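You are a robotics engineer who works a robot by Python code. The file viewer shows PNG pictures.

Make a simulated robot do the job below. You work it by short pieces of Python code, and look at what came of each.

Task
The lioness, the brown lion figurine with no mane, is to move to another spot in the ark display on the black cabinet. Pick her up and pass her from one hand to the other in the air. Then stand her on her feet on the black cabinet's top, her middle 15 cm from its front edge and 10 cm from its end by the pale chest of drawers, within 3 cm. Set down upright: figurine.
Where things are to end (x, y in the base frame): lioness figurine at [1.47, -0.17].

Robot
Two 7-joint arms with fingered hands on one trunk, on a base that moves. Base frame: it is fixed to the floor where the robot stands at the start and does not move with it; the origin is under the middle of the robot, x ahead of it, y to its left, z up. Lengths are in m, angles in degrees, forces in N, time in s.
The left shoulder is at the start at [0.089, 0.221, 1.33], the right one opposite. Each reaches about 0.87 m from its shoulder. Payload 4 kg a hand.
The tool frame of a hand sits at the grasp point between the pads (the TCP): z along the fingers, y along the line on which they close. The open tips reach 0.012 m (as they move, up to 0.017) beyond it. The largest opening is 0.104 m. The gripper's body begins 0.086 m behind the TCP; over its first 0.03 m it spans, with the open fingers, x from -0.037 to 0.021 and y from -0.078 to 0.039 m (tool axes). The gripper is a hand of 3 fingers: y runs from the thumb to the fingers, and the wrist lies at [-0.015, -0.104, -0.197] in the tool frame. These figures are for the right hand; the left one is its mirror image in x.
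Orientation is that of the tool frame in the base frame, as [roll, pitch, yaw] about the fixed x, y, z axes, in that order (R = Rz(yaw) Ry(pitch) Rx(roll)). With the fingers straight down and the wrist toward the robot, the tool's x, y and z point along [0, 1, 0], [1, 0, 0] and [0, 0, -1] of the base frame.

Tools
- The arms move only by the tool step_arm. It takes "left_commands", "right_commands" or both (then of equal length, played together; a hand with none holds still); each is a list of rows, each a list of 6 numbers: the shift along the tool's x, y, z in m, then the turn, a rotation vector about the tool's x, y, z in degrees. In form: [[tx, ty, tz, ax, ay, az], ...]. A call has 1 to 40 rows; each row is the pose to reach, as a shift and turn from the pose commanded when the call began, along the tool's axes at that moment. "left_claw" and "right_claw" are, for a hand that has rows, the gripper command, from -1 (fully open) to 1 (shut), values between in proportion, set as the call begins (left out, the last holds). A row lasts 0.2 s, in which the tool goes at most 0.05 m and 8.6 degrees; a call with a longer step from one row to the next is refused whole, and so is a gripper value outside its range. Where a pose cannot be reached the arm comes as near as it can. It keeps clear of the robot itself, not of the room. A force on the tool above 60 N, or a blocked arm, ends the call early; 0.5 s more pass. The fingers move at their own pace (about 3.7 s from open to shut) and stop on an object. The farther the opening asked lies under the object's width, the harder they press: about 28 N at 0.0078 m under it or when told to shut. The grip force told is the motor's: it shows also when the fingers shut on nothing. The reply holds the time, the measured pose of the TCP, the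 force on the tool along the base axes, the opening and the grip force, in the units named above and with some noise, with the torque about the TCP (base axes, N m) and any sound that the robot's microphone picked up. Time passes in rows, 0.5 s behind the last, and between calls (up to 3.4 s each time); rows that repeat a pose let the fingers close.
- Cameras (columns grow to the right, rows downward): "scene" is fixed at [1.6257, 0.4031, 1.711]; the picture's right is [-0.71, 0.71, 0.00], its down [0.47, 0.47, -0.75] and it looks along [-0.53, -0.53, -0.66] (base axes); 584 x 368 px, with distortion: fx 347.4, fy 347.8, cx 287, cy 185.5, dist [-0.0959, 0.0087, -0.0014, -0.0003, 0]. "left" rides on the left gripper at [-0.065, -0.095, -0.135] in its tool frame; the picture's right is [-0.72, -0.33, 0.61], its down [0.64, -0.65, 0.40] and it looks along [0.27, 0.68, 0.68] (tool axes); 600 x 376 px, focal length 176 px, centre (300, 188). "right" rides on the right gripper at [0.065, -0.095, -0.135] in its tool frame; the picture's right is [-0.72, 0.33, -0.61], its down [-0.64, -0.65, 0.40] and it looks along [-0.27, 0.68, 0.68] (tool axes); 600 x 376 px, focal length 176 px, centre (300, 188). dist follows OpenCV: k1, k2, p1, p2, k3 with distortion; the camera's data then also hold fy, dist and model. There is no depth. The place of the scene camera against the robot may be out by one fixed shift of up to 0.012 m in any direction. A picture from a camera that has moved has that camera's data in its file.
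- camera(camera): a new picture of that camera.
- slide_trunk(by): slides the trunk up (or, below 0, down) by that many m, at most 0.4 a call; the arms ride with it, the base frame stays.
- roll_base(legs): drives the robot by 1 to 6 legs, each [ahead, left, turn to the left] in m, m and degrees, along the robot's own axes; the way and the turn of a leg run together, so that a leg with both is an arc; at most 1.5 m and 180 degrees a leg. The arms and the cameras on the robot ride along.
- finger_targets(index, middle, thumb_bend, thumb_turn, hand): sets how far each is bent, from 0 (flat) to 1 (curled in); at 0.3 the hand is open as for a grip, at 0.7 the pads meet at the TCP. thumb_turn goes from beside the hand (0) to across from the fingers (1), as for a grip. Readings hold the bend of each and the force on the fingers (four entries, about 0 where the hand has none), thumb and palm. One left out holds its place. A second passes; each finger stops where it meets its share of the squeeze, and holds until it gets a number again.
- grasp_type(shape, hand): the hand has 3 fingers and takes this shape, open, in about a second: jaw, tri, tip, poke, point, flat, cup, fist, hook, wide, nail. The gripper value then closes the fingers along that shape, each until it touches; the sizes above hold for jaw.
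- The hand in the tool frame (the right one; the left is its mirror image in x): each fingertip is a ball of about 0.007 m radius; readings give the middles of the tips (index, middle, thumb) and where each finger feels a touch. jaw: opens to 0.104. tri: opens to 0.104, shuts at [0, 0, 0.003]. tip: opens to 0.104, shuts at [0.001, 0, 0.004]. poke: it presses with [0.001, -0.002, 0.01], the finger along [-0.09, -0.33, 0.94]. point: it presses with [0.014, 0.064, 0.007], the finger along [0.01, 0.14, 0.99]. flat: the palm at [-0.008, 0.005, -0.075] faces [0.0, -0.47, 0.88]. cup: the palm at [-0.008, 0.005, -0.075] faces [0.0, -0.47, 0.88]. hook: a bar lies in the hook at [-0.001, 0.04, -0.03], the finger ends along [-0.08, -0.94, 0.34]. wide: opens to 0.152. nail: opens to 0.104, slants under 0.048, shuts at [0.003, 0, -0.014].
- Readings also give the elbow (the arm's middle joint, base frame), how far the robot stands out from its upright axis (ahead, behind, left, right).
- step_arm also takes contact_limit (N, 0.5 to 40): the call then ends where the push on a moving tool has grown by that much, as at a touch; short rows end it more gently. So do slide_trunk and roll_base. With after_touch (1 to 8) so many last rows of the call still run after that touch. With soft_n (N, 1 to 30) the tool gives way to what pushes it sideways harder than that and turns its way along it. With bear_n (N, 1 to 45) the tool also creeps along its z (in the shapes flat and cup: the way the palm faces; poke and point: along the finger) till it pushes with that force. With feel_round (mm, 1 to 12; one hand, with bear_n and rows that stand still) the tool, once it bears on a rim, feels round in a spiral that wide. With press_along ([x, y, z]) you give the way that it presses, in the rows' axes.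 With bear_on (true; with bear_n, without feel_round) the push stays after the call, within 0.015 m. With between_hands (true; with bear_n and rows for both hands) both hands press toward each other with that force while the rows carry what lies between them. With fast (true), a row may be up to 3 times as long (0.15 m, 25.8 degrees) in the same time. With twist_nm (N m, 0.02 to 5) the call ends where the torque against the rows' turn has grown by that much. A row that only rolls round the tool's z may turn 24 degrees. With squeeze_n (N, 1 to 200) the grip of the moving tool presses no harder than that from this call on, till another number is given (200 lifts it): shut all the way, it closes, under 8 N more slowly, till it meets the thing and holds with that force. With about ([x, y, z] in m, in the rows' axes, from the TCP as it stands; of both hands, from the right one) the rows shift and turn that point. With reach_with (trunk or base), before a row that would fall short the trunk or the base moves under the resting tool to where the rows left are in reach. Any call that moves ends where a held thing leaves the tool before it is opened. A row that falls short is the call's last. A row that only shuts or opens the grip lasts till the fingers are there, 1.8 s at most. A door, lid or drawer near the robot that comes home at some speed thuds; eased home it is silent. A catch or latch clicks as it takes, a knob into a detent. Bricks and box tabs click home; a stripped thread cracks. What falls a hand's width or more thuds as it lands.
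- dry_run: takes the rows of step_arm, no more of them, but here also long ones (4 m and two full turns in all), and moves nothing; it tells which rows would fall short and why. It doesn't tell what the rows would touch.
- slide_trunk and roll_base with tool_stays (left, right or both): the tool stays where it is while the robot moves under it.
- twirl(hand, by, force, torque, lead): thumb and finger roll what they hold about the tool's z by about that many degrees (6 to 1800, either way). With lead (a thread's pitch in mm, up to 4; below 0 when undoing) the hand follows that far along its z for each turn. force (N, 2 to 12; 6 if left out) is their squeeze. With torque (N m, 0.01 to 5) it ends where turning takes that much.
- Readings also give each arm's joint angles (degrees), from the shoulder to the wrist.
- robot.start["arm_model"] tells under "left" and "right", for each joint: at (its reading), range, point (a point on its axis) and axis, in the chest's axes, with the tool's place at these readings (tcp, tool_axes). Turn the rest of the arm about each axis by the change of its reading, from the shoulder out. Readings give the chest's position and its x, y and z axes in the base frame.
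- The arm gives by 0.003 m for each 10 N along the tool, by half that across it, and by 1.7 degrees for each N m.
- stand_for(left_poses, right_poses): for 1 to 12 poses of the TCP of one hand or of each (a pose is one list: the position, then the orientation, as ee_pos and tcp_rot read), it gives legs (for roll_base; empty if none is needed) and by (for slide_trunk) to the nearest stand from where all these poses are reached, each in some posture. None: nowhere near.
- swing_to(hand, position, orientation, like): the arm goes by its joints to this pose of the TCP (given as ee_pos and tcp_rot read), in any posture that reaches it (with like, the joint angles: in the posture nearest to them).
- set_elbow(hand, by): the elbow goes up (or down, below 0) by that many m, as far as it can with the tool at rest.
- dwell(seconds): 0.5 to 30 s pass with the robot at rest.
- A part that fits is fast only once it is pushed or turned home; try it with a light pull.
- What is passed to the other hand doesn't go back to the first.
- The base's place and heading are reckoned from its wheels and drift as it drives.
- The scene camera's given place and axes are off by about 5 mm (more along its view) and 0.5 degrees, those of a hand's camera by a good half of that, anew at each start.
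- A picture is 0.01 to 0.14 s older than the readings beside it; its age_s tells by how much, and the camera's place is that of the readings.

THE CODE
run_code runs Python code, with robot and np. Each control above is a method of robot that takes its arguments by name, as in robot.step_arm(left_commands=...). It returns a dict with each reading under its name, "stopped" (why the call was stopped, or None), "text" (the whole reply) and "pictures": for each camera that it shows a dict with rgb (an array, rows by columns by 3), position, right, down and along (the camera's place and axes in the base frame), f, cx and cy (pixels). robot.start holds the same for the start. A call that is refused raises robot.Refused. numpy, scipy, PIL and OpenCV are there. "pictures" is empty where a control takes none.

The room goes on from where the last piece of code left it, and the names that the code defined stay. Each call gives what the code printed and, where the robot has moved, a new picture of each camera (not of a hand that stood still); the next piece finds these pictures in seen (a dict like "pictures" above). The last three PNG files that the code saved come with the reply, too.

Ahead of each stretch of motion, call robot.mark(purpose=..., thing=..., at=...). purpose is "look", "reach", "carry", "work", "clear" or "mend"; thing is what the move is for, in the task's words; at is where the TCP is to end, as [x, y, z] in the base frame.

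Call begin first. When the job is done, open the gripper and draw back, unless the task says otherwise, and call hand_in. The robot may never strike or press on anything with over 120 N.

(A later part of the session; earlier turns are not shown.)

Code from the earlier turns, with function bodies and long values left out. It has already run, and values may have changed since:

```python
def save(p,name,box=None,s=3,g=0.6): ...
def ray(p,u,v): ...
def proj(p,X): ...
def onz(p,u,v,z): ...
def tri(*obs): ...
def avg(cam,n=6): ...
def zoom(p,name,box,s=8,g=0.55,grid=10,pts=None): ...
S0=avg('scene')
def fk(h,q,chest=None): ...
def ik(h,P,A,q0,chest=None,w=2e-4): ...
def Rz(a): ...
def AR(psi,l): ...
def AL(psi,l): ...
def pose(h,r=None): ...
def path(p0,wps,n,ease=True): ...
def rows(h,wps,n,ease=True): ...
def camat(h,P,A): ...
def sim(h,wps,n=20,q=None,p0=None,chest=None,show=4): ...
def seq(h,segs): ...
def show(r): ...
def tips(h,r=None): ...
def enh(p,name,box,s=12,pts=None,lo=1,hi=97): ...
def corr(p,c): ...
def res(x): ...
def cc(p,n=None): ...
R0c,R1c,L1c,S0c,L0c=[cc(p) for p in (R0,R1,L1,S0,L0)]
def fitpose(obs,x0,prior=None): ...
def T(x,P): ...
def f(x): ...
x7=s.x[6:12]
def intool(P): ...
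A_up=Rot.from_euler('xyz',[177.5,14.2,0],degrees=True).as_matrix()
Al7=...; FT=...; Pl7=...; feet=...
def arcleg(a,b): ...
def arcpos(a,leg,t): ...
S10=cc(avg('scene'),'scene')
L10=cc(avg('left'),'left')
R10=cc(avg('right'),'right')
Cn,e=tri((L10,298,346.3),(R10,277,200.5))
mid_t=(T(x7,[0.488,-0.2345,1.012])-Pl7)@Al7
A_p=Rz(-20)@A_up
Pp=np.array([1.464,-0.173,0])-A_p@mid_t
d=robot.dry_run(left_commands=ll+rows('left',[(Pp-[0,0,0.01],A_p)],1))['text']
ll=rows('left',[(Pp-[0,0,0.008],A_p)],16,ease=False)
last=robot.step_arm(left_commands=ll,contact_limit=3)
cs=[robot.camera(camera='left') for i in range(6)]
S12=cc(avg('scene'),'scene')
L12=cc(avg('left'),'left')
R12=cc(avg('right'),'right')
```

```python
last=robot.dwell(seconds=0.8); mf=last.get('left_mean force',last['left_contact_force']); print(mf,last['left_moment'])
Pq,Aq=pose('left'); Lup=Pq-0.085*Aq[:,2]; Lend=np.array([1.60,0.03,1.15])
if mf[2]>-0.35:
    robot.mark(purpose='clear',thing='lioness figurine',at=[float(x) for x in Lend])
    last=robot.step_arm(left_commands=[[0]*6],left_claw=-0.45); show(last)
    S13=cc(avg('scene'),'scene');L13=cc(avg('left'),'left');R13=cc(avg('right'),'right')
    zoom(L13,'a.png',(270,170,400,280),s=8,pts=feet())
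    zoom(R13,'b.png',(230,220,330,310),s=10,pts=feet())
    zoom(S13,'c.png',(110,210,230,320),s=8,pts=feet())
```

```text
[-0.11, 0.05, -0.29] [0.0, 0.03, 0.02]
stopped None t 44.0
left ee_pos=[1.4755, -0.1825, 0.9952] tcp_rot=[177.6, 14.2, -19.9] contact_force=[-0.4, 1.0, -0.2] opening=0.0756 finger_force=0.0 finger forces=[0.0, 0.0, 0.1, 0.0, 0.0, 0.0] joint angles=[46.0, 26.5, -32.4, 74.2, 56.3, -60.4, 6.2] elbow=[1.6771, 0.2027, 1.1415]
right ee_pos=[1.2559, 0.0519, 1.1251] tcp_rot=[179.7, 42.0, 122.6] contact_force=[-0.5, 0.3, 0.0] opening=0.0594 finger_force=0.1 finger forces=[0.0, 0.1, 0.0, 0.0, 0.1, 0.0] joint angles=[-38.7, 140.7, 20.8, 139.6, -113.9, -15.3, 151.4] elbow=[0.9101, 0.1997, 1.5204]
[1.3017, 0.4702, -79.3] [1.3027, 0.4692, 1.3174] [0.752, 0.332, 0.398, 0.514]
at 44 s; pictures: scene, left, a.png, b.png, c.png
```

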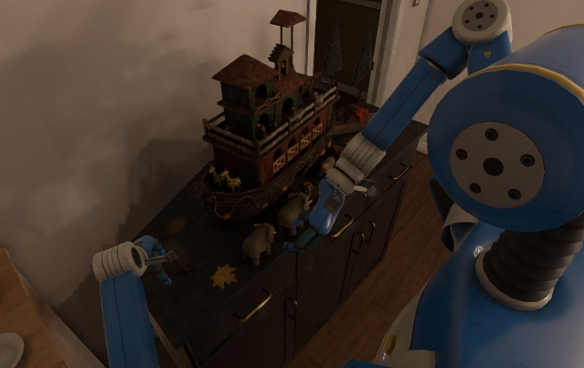

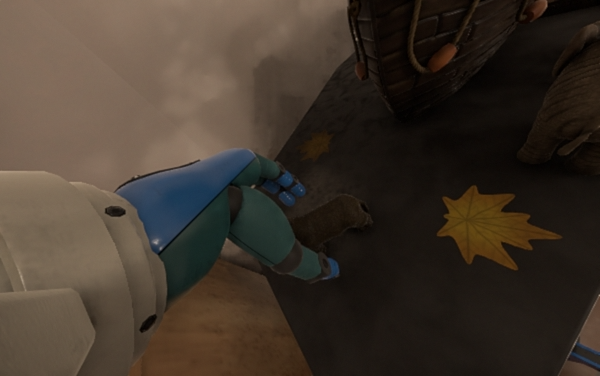

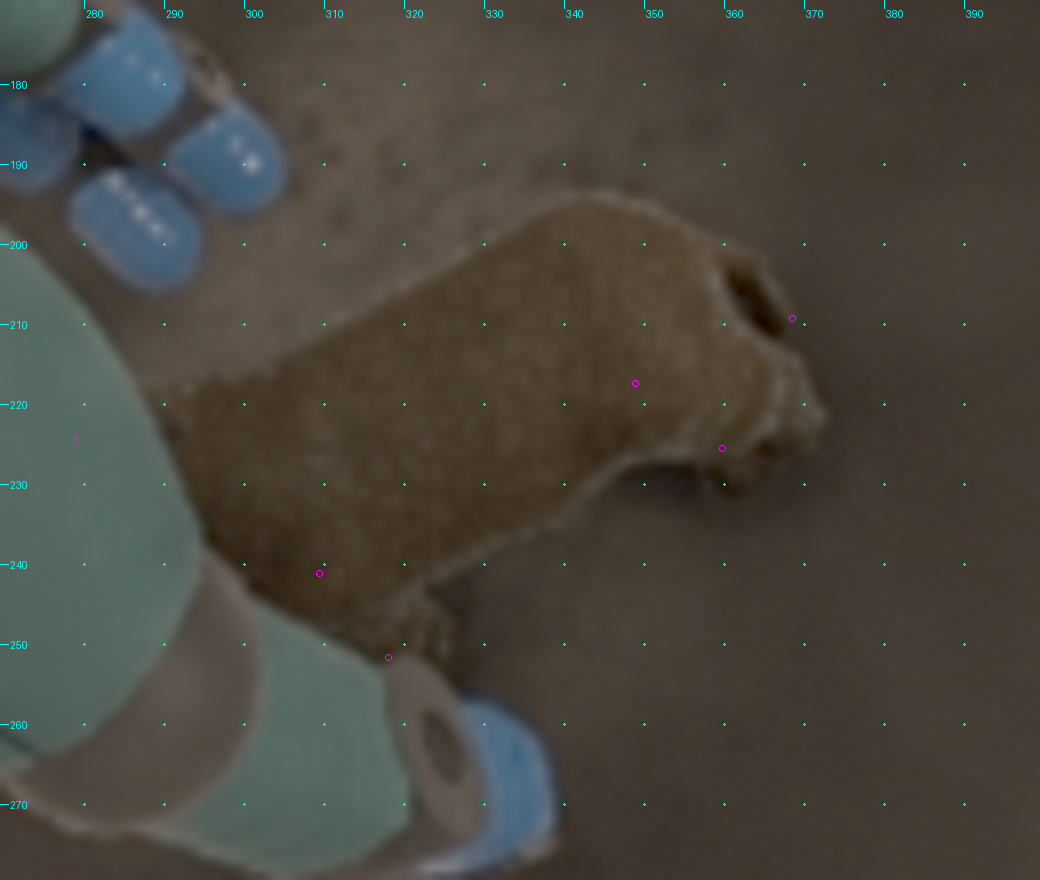

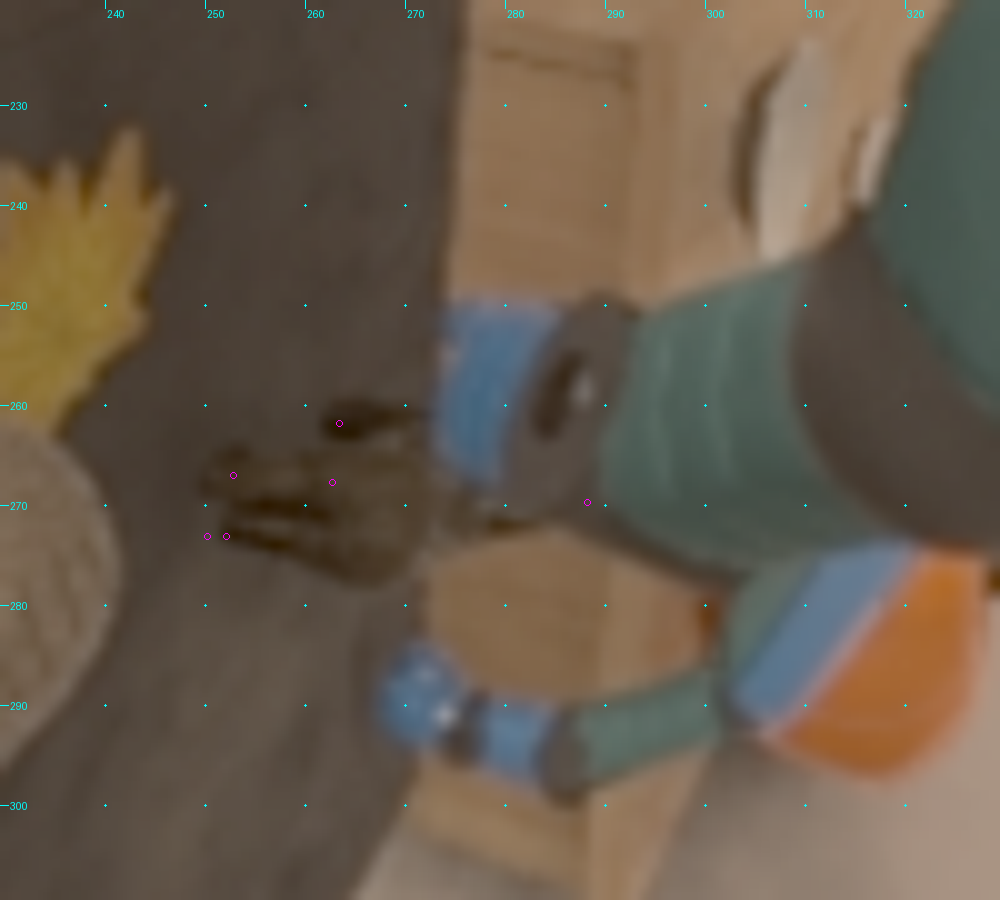

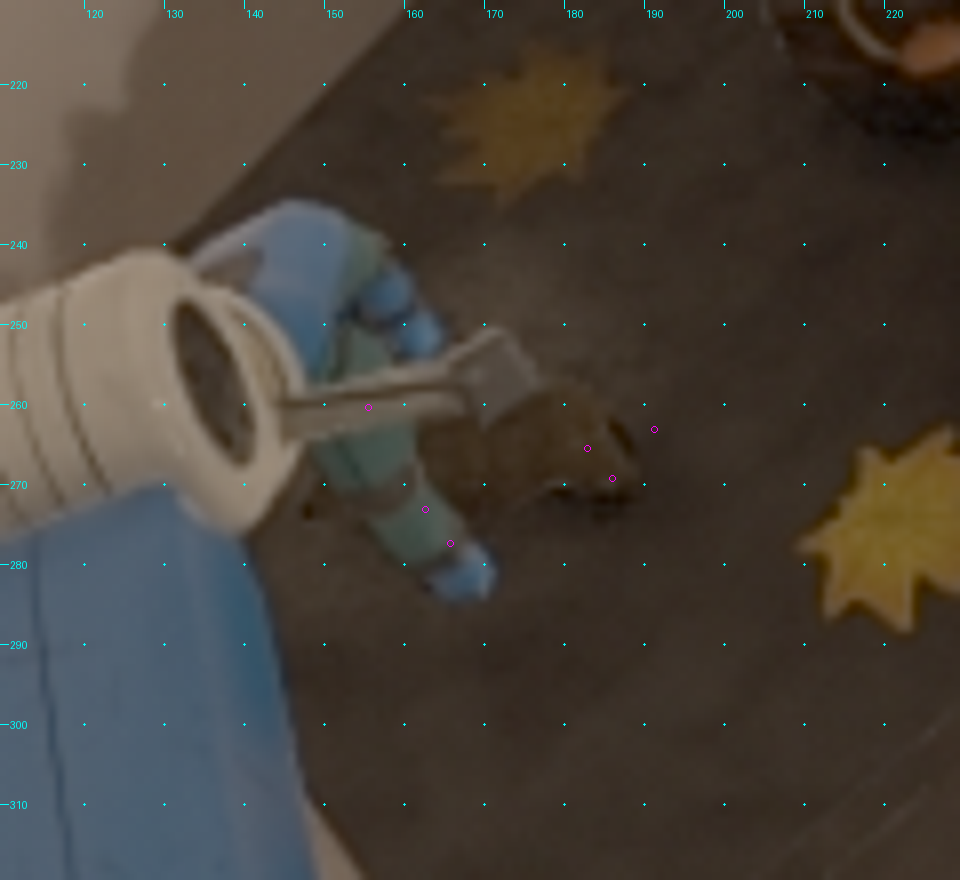

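```python
Pq,Aq=pose('left'); Lend=np.array([1.585,-0.06,1.16])
ll=rows('left',[(Pq+[0.003,0.003,0.07],Aq),(Lend,Aq)],13)
d=robot.dry_run(left_commands=ll)['text']; print(d)
if d.startswith('every'):
    robot.mark(purpose='clear',thing='lioness figurine',at=[float(x) for x in Lend])
    last=robot.step_arm(left_commands=ll,left_claw=-1); show(last)
    S14=cc(avg('scene'),'scene');L14=cc(avg('left'),'left');R14=cc(avg('right'),'right')
    zoom(L14,'a.png',(280,100,440,260),s=6,pts=[[1.462,-0.172,0.985]])
    zoom(S14,'b.png',(100,210,260,360),s=6,pts=[[1.47,-0.17,0.985]])
    both=np.concatenate([S0['rgb'][0:300,140:420],S14['rgb'][0:300,140:420]],1); save(both,'c.png',s=2.8)
```

```text
every row is in reach
left fingertips at the last pose, as now bent (base frame): [[1.564, -0.1, 1.158], [1.579, -0.105, 1.154], [1.6, -0.016, 1.153]]
stopped None t 47.6
left ee_pos=[1.5861, -0.0593, 1.1584] tcp_rot=[177.5, 14.2, -20.0] contact_force=[-1.0, -0.3, -0.4] opening=0.097 finger_force=0.0 finger forces=[0.0, 0.0, 0.1, 0.0, 0.1, 0.0] joint angles=[38.0, 49.7, -13.6, 106.8, 72.3, -81.2, 14.3] elbow=[1.7866, 0.2869, 1.1847]
right ee_pos=[1.256, 0.0528, 1.1233] tcp_rot=[179.7, 42.0, 122.5] contact_force=[0.2, 0.1, -0.4] opening=0.0594 finger_force=0.0 finger forces=[0.0, 0.0, 0.0, 0.0, 0.0, 0.0] joint angles=[-38.8, 140.8, 20.8, 139.5, -113.9, -15.3, 151.5] elbow=[0.9127, 0.1966, 1.5221]
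[1.3017, 0.4702, -79.3] [1.3041, 0.4683, 1.3163] [0.654, 0.332, 0.522, 0.513]
at 56 s; pictures: scene, left, a.png, b.png, c.png
```

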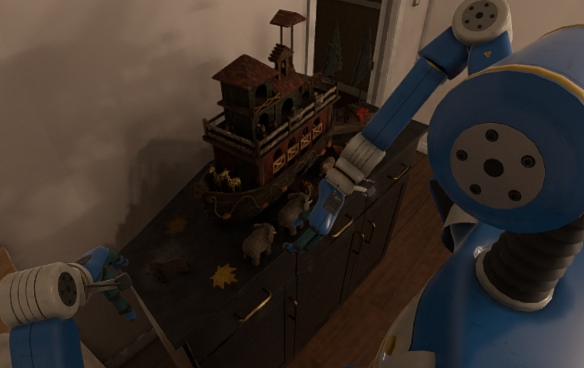

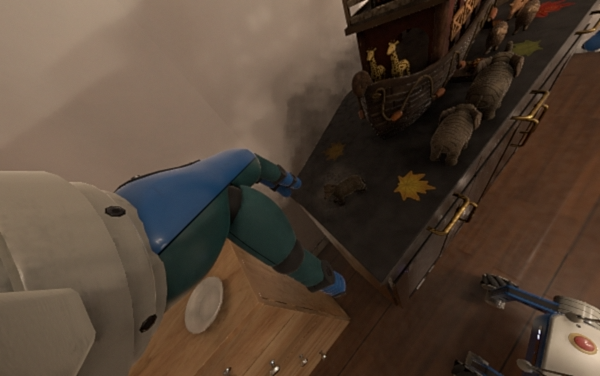

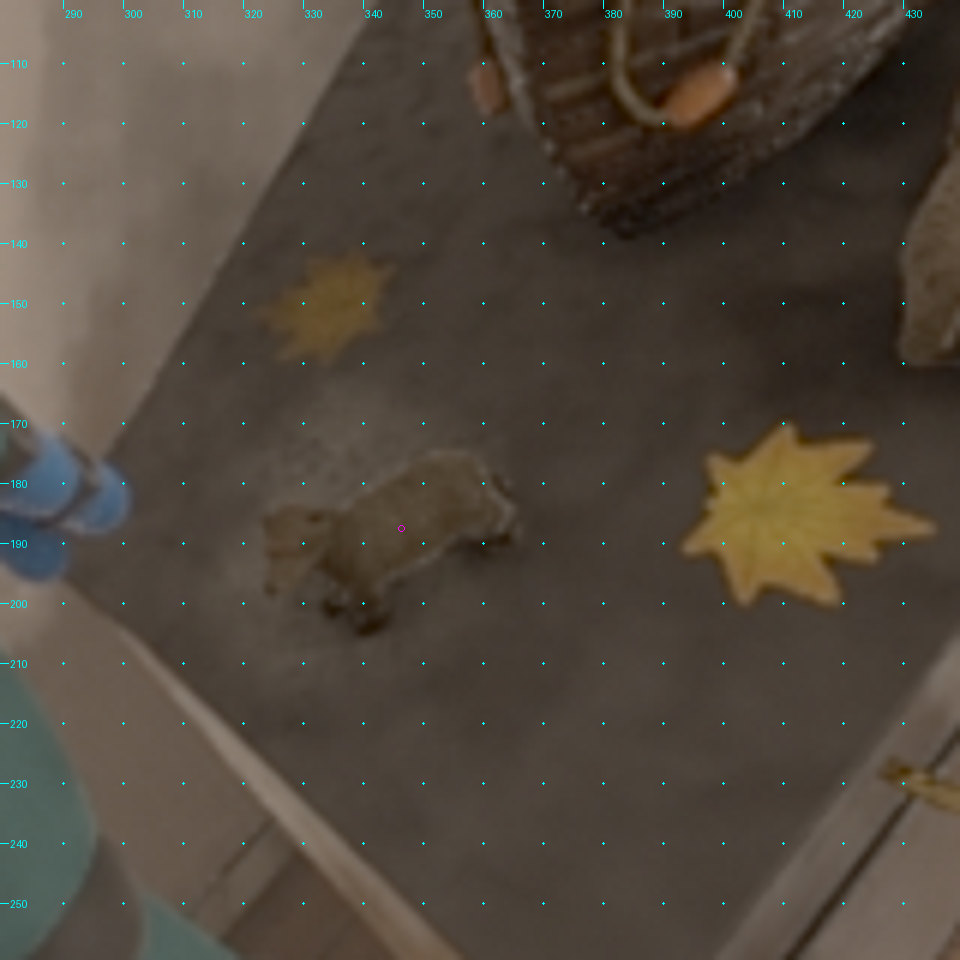

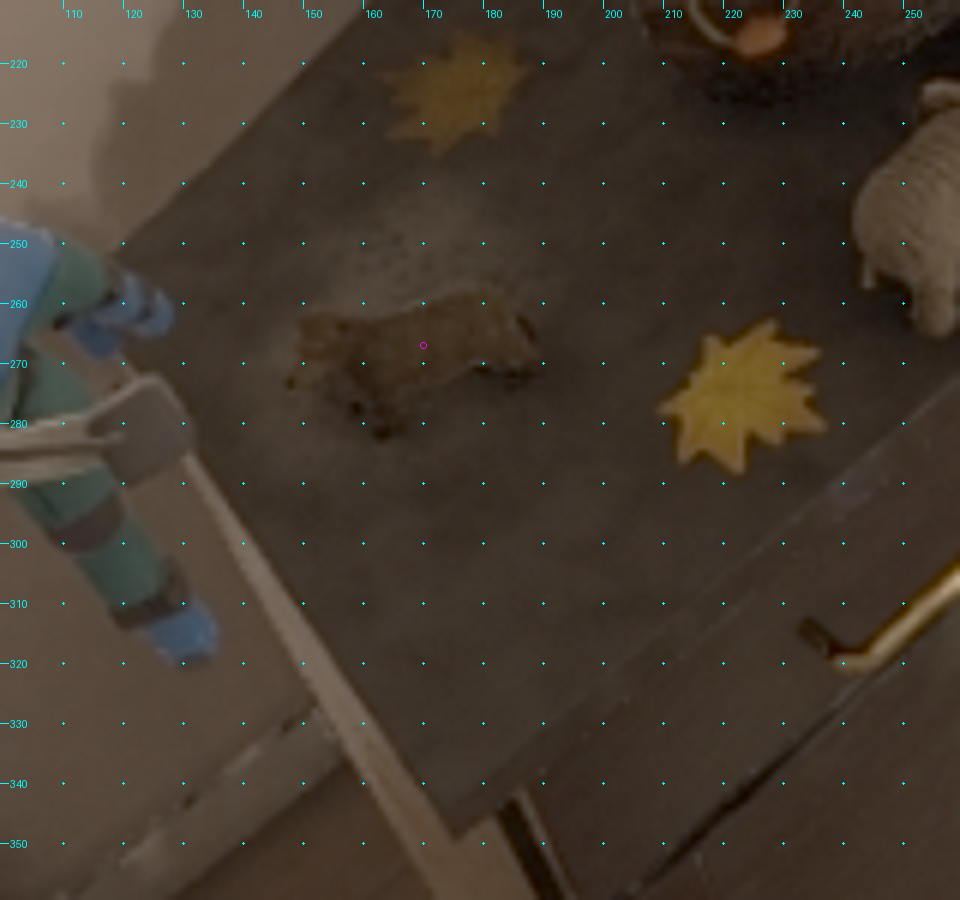

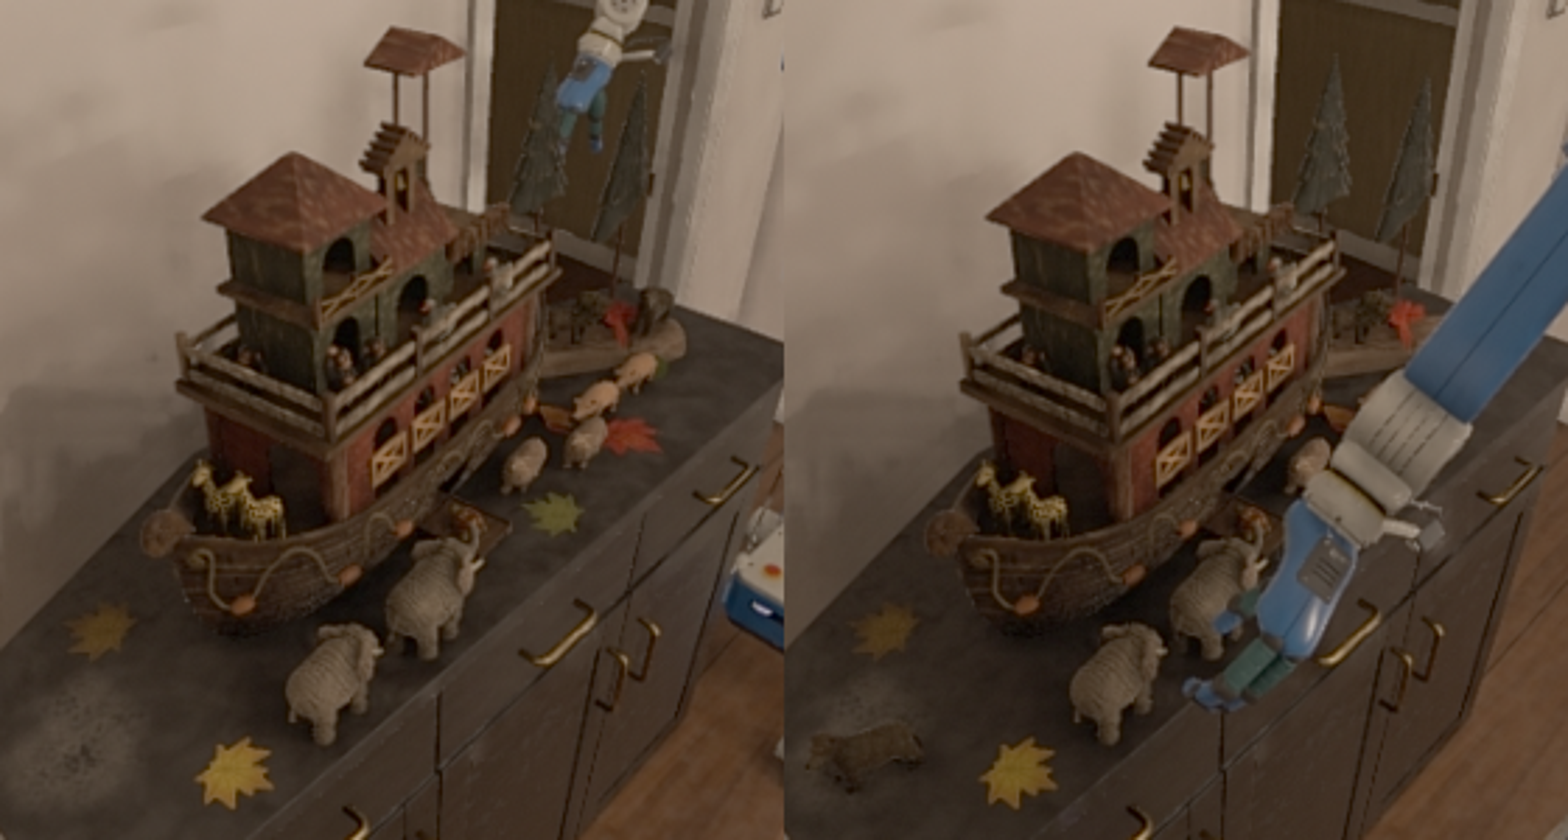

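Request:
hand_in()

```text
Handed in.
```

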